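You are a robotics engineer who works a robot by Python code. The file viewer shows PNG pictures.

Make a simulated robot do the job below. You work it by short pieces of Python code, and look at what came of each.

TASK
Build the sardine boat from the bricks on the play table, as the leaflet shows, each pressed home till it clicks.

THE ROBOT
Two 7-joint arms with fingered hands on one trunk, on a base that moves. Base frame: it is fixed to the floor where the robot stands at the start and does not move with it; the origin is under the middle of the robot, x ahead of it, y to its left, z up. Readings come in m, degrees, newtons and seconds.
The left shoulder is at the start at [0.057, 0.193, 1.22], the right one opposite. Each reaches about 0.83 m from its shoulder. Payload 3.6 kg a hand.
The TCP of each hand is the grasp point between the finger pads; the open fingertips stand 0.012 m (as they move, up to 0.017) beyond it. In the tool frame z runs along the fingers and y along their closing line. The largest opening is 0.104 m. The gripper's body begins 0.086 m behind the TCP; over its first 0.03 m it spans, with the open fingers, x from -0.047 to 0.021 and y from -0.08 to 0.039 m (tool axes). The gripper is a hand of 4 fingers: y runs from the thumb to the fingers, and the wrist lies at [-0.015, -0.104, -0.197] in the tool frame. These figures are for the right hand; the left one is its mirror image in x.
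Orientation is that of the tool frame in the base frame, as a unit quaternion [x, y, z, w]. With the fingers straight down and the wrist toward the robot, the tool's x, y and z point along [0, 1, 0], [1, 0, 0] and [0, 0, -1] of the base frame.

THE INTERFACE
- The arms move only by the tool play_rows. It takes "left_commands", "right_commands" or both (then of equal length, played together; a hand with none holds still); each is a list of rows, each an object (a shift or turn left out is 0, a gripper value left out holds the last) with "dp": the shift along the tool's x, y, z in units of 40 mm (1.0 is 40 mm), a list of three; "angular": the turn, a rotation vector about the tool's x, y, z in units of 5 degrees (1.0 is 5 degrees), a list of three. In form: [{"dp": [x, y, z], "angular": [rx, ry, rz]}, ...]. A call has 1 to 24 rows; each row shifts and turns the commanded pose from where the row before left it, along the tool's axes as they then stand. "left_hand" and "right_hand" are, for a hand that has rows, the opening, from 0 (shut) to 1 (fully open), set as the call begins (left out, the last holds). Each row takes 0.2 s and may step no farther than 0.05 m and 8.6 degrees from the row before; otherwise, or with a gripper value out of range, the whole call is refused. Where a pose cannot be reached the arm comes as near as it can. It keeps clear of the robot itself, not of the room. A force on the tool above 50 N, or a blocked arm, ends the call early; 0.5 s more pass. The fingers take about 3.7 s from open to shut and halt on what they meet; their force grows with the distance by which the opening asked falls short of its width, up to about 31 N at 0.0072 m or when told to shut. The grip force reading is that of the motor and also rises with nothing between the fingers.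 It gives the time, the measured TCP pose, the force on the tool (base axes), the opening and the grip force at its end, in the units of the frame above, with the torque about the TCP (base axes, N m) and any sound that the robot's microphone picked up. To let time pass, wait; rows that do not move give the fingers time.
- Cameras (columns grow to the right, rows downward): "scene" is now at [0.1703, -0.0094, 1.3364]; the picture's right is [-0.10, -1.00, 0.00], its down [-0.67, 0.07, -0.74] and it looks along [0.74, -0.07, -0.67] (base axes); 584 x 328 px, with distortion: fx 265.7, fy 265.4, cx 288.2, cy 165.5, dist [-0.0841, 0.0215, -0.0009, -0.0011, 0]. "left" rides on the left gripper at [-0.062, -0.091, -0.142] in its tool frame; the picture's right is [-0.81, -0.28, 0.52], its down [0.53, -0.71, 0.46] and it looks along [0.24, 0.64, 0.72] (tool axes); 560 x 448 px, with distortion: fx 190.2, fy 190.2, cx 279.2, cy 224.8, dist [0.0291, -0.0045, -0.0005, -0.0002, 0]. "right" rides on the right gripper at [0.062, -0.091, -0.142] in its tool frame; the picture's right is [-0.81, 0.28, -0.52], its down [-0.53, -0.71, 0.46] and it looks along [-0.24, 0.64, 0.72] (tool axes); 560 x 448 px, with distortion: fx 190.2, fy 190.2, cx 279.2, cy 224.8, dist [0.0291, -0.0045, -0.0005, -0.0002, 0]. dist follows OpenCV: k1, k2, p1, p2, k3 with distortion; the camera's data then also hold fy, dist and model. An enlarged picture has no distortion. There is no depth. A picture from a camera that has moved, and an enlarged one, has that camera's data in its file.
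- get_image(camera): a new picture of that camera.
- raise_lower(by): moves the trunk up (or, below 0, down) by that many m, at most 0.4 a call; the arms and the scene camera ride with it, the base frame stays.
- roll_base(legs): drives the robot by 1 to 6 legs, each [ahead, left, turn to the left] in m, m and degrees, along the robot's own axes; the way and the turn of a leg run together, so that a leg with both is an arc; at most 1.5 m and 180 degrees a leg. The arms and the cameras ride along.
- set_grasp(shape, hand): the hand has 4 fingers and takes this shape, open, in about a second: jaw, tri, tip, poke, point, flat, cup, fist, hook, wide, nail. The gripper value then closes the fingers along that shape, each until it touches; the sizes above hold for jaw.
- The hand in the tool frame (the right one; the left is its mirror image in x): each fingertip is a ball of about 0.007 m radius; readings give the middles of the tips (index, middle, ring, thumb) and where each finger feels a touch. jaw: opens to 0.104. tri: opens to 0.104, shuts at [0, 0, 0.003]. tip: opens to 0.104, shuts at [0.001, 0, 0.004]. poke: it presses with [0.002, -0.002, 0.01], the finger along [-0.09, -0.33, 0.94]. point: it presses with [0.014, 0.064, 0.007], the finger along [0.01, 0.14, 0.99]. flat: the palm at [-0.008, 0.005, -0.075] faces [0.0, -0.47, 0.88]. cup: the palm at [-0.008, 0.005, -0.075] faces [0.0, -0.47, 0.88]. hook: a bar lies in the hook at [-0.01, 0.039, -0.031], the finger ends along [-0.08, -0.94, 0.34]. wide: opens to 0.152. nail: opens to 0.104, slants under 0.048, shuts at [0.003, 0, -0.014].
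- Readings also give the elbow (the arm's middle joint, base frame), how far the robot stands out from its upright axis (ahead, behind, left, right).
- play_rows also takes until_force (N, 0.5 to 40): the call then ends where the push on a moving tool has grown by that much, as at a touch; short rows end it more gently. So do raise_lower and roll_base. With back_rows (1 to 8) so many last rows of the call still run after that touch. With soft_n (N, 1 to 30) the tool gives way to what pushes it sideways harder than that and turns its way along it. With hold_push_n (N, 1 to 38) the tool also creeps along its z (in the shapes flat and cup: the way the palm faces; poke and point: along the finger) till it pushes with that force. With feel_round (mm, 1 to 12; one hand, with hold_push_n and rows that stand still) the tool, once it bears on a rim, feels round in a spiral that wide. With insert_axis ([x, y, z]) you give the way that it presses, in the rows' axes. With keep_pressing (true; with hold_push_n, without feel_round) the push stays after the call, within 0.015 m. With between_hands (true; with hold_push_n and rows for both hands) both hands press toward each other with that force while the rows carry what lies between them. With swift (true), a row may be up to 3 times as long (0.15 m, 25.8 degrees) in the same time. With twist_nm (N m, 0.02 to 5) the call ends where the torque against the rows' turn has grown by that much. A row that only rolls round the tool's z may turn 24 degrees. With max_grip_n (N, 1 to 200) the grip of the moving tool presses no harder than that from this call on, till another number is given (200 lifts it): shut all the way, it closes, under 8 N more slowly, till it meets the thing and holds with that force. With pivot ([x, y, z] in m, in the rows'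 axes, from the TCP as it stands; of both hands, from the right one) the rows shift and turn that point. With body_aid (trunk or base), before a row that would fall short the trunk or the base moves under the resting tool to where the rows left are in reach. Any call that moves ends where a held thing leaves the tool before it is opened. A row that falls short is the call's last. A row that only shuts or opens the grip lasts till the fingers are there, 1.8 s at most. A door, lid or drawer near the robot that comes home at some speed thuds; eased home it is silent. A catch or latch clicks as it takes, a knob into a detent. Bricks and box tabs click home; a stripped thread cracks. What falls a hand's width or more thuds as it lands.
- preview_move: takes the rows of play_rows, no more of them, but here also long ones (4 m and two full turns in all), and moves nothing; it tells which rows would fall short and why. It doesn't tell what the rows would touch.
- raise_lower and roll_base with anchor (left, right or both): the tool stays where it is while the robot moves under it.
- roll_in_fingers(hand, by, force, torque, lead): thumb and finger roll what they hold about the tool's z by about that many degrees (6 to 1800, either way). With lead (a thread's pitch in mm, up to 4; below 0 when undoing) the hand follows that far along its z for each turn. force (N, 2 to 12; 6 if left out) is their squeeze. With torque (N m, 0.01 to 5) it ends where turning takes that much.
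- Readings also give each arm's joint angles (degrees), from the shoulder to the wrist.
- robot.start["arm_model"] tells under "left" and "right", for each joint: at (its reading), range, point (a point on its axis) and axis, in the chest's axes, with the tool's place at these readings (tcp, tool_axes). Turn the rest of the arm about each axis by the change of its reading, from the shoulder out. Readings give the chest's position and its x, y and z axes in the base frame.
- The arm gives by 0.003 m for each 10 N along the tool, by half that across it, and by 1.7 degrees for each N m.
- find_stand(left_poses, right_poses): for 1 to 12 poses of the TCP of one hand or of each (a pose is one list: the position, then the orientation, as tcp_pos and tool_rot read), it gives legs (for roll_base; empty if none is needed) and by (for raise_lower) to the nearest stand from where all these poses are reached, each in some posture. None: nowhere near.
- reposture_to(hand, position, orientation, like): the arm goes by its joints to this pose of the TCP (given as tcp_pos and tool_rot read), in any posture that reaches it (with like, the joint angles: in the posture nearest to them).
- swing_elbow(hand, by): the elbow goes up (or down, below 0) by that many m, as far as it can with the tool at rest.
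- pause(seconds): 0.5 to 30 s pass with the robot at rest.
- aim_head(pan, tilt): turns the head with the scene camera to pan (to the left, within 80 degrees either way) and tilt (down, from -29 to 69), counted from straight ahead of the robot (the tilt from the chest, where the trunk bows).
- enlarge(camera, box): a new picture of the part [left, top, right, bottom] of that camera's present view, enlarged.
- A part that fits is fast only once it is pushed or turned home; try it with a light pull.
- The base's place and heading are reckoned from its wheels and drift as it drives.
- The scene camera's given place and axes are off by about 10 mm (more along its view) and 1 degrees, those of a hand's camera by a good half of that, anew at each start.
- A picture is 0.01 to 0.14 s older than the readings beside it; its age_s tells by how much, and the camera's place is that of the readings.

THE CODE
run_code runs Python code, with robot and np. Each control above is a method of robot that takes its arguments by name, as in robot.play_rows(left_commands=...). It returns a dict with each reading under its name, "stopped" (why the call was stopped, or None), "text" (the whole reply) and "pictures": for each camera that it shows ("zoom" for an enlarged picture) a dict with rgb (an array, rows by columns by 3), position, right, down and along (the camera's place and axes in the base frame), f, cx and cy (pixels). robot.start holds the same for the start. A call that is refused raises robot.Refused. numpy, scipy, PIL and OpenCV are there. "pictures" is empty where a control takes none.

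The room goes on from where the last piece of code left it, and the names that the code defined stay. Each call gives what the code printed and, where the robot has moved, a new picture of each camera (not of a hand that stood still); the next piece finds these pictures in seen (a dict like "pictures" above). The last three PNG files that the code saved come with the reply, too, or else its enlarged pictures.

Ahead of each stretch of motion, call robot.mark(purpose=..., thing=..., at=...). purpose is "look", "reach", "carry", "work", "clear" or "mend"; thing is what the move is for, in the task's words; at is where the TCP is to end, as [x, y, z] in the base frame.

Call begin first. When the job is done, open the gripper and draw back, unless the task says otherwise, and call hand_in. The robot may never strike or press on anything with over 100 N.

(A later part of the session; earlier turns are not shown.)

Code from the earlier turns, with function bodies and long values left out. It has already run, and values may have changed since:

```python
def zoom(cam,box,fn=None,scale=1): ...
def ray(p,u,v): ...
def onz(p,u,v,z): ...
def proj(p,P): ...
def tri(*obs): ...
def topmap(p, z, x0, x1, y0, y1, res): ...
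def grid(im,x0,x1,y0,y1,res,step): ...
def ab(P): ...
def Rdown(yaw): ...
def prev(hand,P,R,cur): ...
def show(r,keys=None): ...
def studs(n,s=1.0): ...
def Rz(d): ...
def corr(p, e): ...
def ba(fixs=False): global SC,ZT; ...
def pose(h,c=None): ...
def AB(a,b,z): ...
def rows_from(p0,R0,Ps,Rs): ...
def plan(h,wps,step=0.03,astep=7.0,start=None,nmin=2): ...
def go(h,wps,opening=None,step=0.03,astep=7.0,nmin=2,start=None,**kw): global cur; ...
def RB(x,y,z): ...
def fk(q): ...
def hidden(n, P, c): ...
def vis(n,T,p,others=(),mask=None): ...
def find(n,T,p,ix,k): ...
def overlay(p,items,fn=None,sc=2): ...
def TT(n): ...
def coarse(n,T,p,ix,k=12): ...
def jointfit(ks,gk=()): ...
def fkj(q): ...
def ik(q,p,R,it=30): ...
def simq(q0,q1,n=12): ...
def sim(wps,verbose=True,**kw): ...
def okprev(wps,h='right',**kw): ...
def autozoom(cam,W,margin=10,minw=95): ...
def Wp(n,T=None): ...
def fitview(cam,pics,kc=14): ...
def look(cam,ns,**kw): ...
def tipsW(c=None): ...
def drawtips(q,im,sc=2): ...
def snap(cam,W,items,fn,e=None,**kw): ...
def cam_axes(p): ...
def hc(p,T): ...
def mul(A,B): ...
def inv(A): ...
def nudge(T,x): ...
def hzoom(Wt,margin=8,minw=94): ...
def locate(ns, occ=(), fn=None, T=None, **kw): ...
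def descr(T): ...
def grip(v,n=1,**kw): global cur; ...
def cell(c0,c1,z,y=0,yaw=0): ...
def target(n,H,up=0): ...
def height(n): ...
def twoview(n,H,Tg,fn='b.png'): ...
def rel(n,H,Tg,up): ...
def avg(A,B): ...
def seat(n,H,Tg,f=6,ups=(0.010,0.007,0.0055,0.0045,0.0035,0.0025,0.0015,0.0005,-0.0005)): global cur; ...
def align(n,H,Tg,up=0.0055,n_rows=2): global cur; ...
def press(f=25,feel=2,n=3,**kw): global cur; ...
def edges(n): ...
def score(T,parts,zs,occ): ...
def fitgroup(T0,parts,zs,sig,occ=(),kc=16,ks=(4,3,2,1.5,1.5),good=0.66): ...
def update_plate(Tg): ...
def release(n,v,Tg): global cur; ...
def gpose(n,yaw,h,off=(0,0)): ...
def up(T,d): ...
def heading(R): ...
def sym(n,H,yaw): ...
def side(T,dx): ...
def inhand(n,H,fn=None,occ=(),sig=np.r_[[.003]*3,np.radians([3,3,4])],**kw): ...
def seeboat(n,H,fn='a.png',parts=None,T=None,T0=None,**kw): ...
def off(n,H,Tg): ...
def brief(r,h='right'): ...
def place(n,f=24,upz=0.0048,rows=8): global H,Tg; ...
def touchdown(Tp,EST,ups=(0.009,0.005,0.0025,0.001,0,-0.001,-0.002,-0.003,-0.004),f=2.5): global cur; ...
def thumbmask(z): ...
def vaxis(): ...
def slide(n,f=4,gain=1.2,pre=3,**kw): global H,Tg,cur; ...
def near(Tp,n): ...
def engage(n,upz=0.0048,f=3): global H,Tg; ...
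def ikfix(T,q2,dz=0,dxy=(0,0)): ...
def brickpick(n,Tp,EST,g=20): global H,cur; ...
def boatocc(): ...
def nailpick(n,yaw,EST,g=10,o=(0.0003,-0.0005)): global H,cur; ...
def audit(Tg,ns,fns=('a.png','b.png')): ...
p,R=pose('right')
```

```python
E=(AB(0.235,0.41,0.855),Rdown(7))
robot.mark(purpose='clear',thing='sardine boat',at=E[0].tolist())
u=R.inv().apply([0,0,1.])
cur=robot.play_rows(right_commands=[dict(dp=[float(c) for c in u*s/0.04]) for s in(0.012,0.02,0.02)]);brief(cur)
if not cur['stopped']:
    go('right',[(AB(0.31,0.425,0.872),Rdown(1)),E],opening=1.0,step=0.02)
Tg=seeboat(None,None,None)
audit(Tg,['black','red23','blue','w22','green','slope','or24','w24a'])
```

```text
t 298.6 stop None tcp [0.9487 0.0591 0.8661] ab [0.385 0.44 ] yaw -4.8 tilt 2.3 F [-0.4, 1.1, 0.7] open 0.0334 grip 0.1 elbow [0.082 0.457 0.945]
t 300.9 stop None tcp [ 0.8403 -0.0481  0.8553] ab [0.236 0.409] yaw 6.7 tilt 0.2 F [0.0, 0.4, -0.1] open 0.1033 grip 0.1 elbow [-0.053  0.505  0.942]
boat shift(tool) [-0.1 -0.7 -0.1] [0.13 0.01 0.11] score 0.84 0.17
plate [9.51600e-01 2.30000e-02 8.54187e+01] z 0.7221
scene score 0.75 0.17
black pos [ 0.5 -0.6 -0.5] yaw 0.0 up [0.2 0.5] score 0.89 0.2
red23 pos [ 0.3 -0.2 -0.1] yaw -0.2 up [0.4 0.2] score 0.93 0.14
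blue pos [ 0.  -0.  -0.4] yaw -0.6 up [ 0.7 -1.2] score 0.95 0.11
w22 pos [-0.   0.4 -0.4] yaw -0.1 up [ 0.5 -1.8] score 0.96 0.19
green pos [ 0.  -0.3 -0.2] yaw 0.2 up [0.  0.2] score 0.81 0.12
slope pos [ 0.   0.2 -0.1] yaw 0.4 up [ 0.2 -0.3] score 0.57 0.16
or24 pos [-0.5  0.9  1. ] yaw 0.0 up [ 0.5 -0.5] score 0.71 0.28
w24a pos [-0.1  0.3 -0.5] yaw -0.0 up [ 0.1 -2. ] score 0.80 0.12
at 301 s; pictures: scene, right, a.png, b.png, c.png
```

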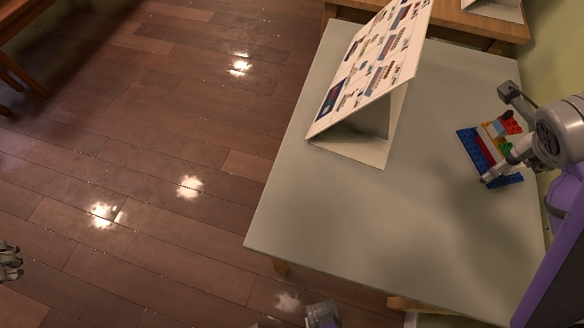

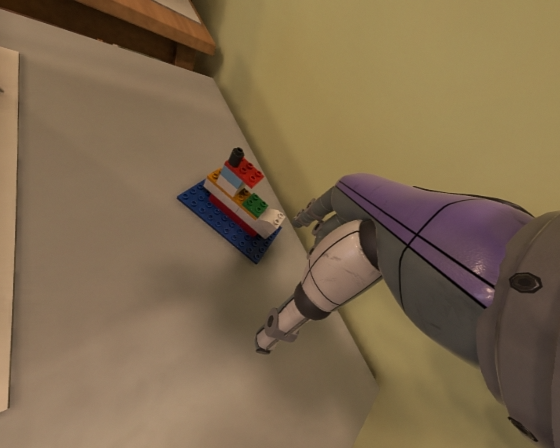

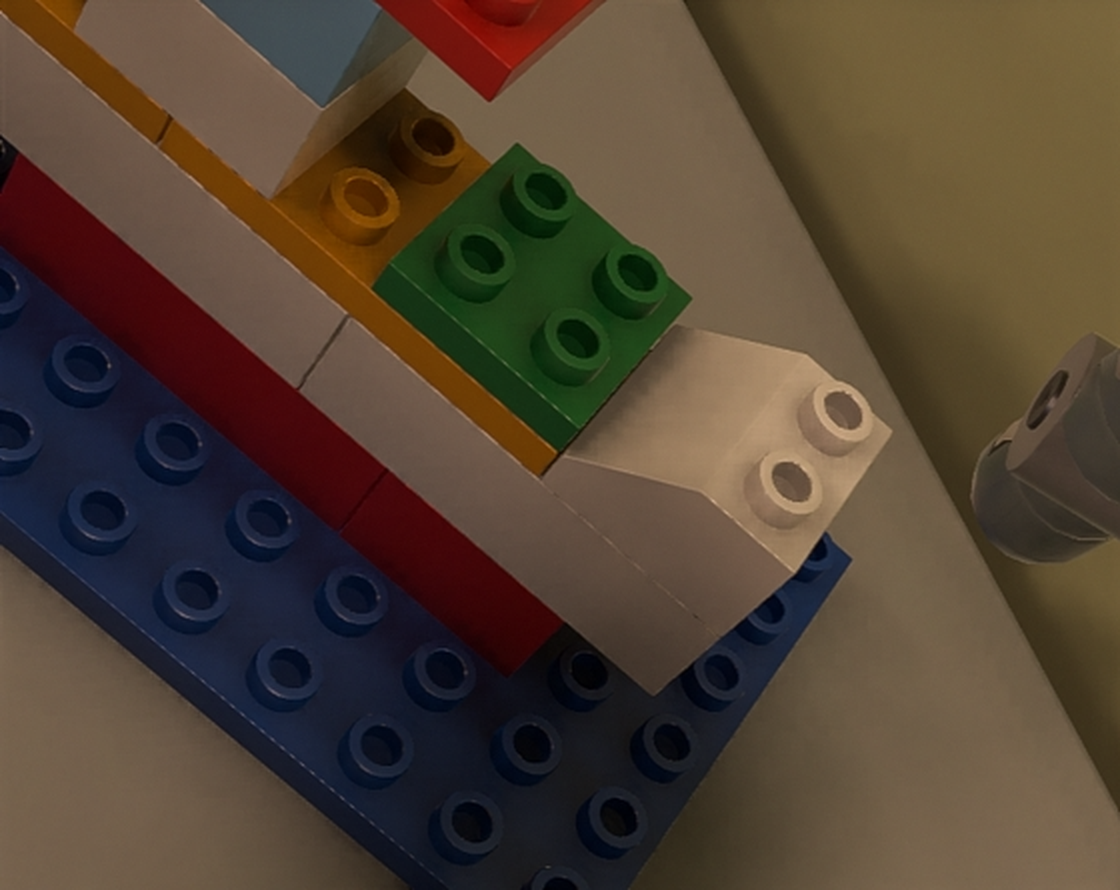

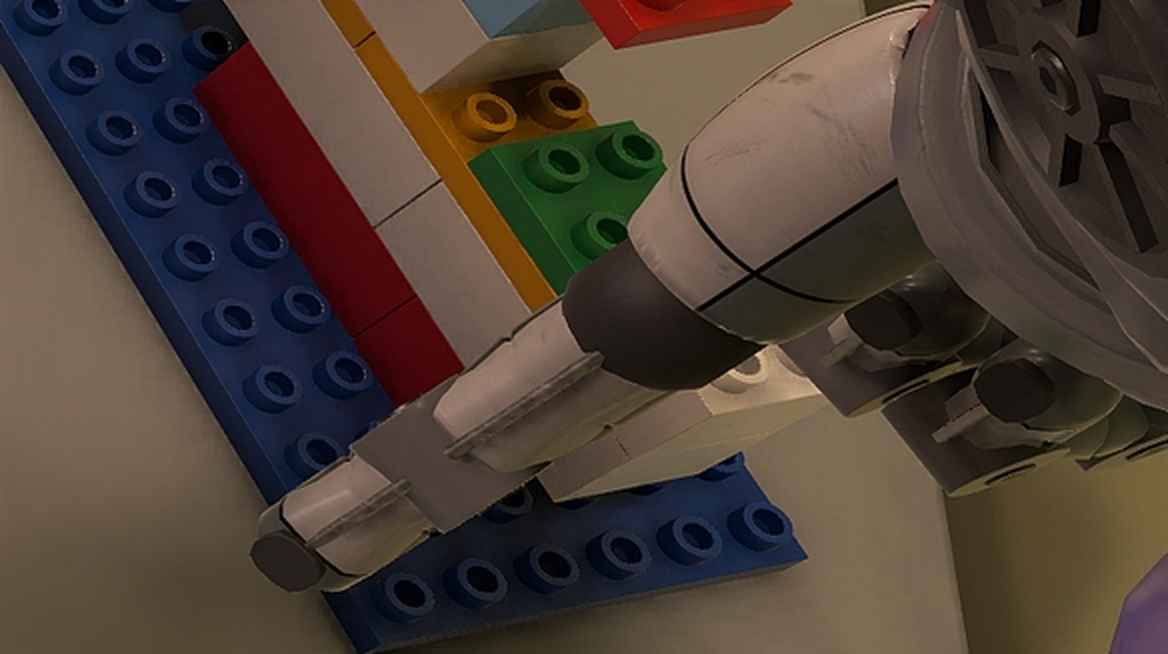

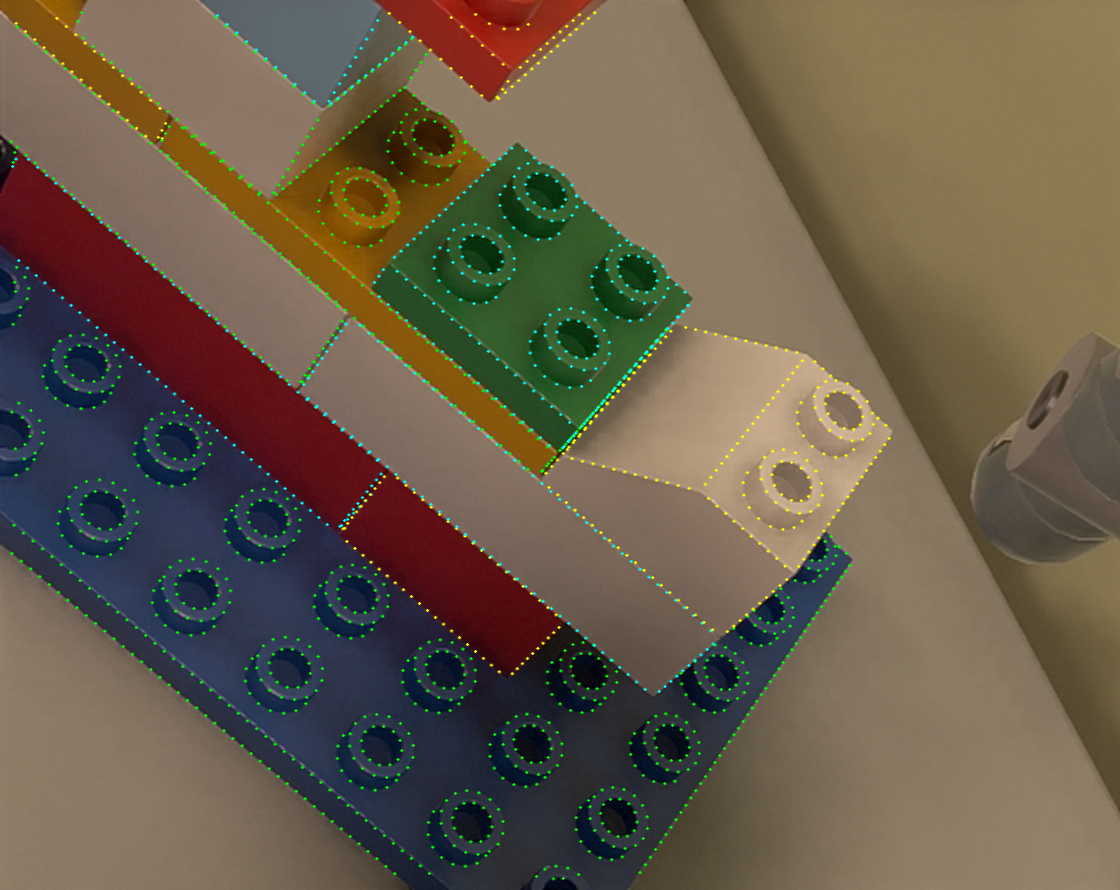

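```python
import glob,os
fs=sorted([f for f in glob.glob('*.png')],key=os.path.getmtime);print(os.getcwd(),len(fs),[f for f in fs if not f[0].isdigit()],fs[:30])
zoom('right',[165,140,315,270],'a.png',2)
zoom('scene',[470,100,540,140],'b.png',2)
zoom('scene',[290,0,450,145],'c.png',2);
```

```text
/workdir/runs/start0 3 ['a.png', 'b.png', 'c.png'] ['a.png', 'b.png', 'c.png']
at 301 s; pictures: a.png, b.png, c.png
```

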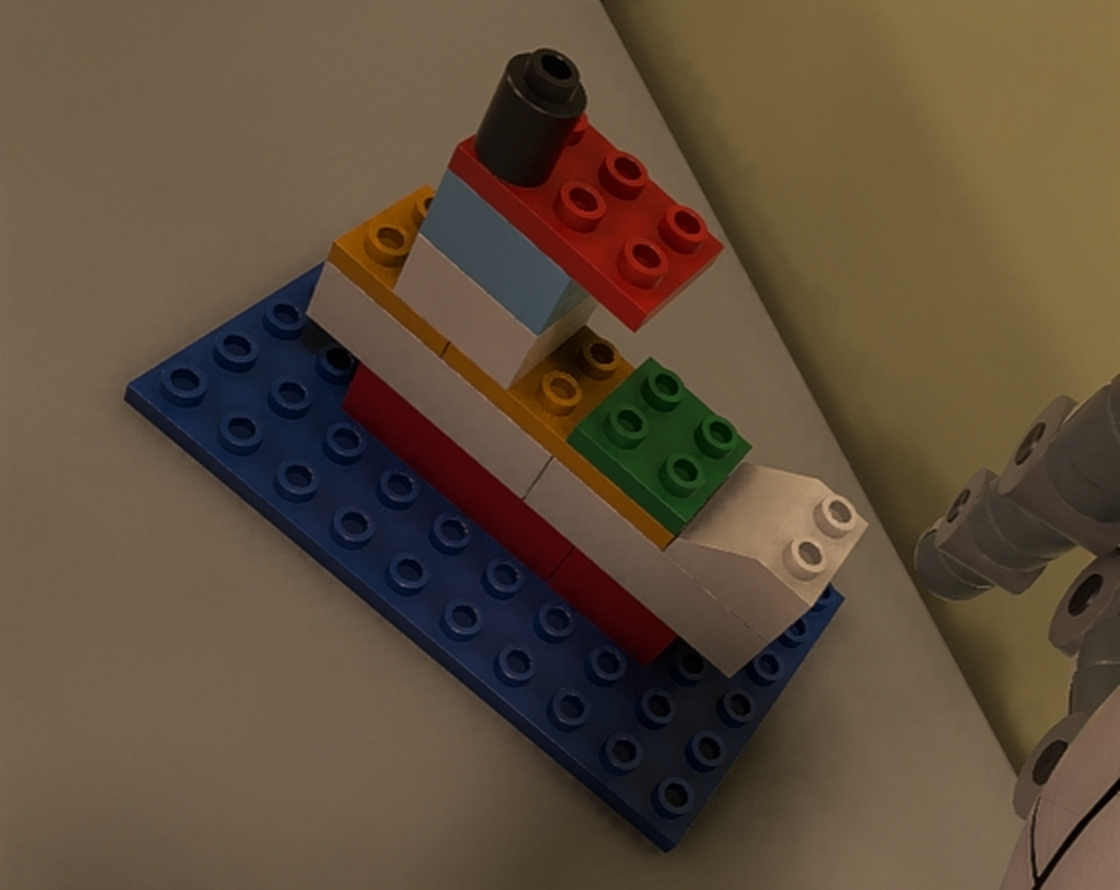

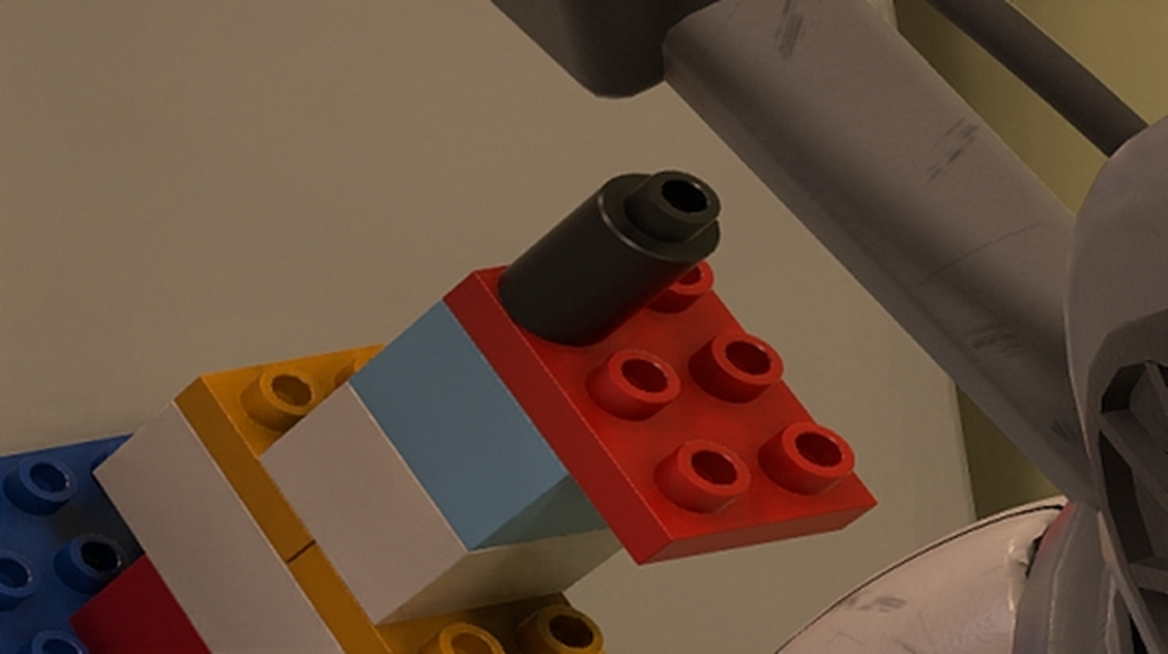

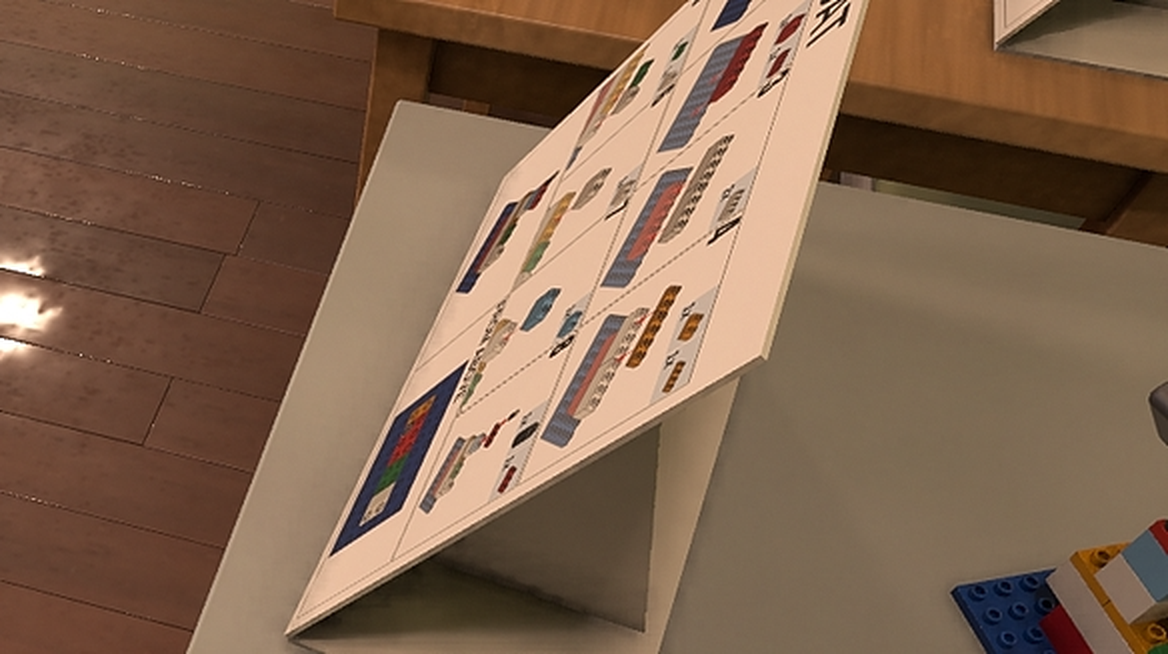

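Request:
hand_in()

```text
Handed in.
```

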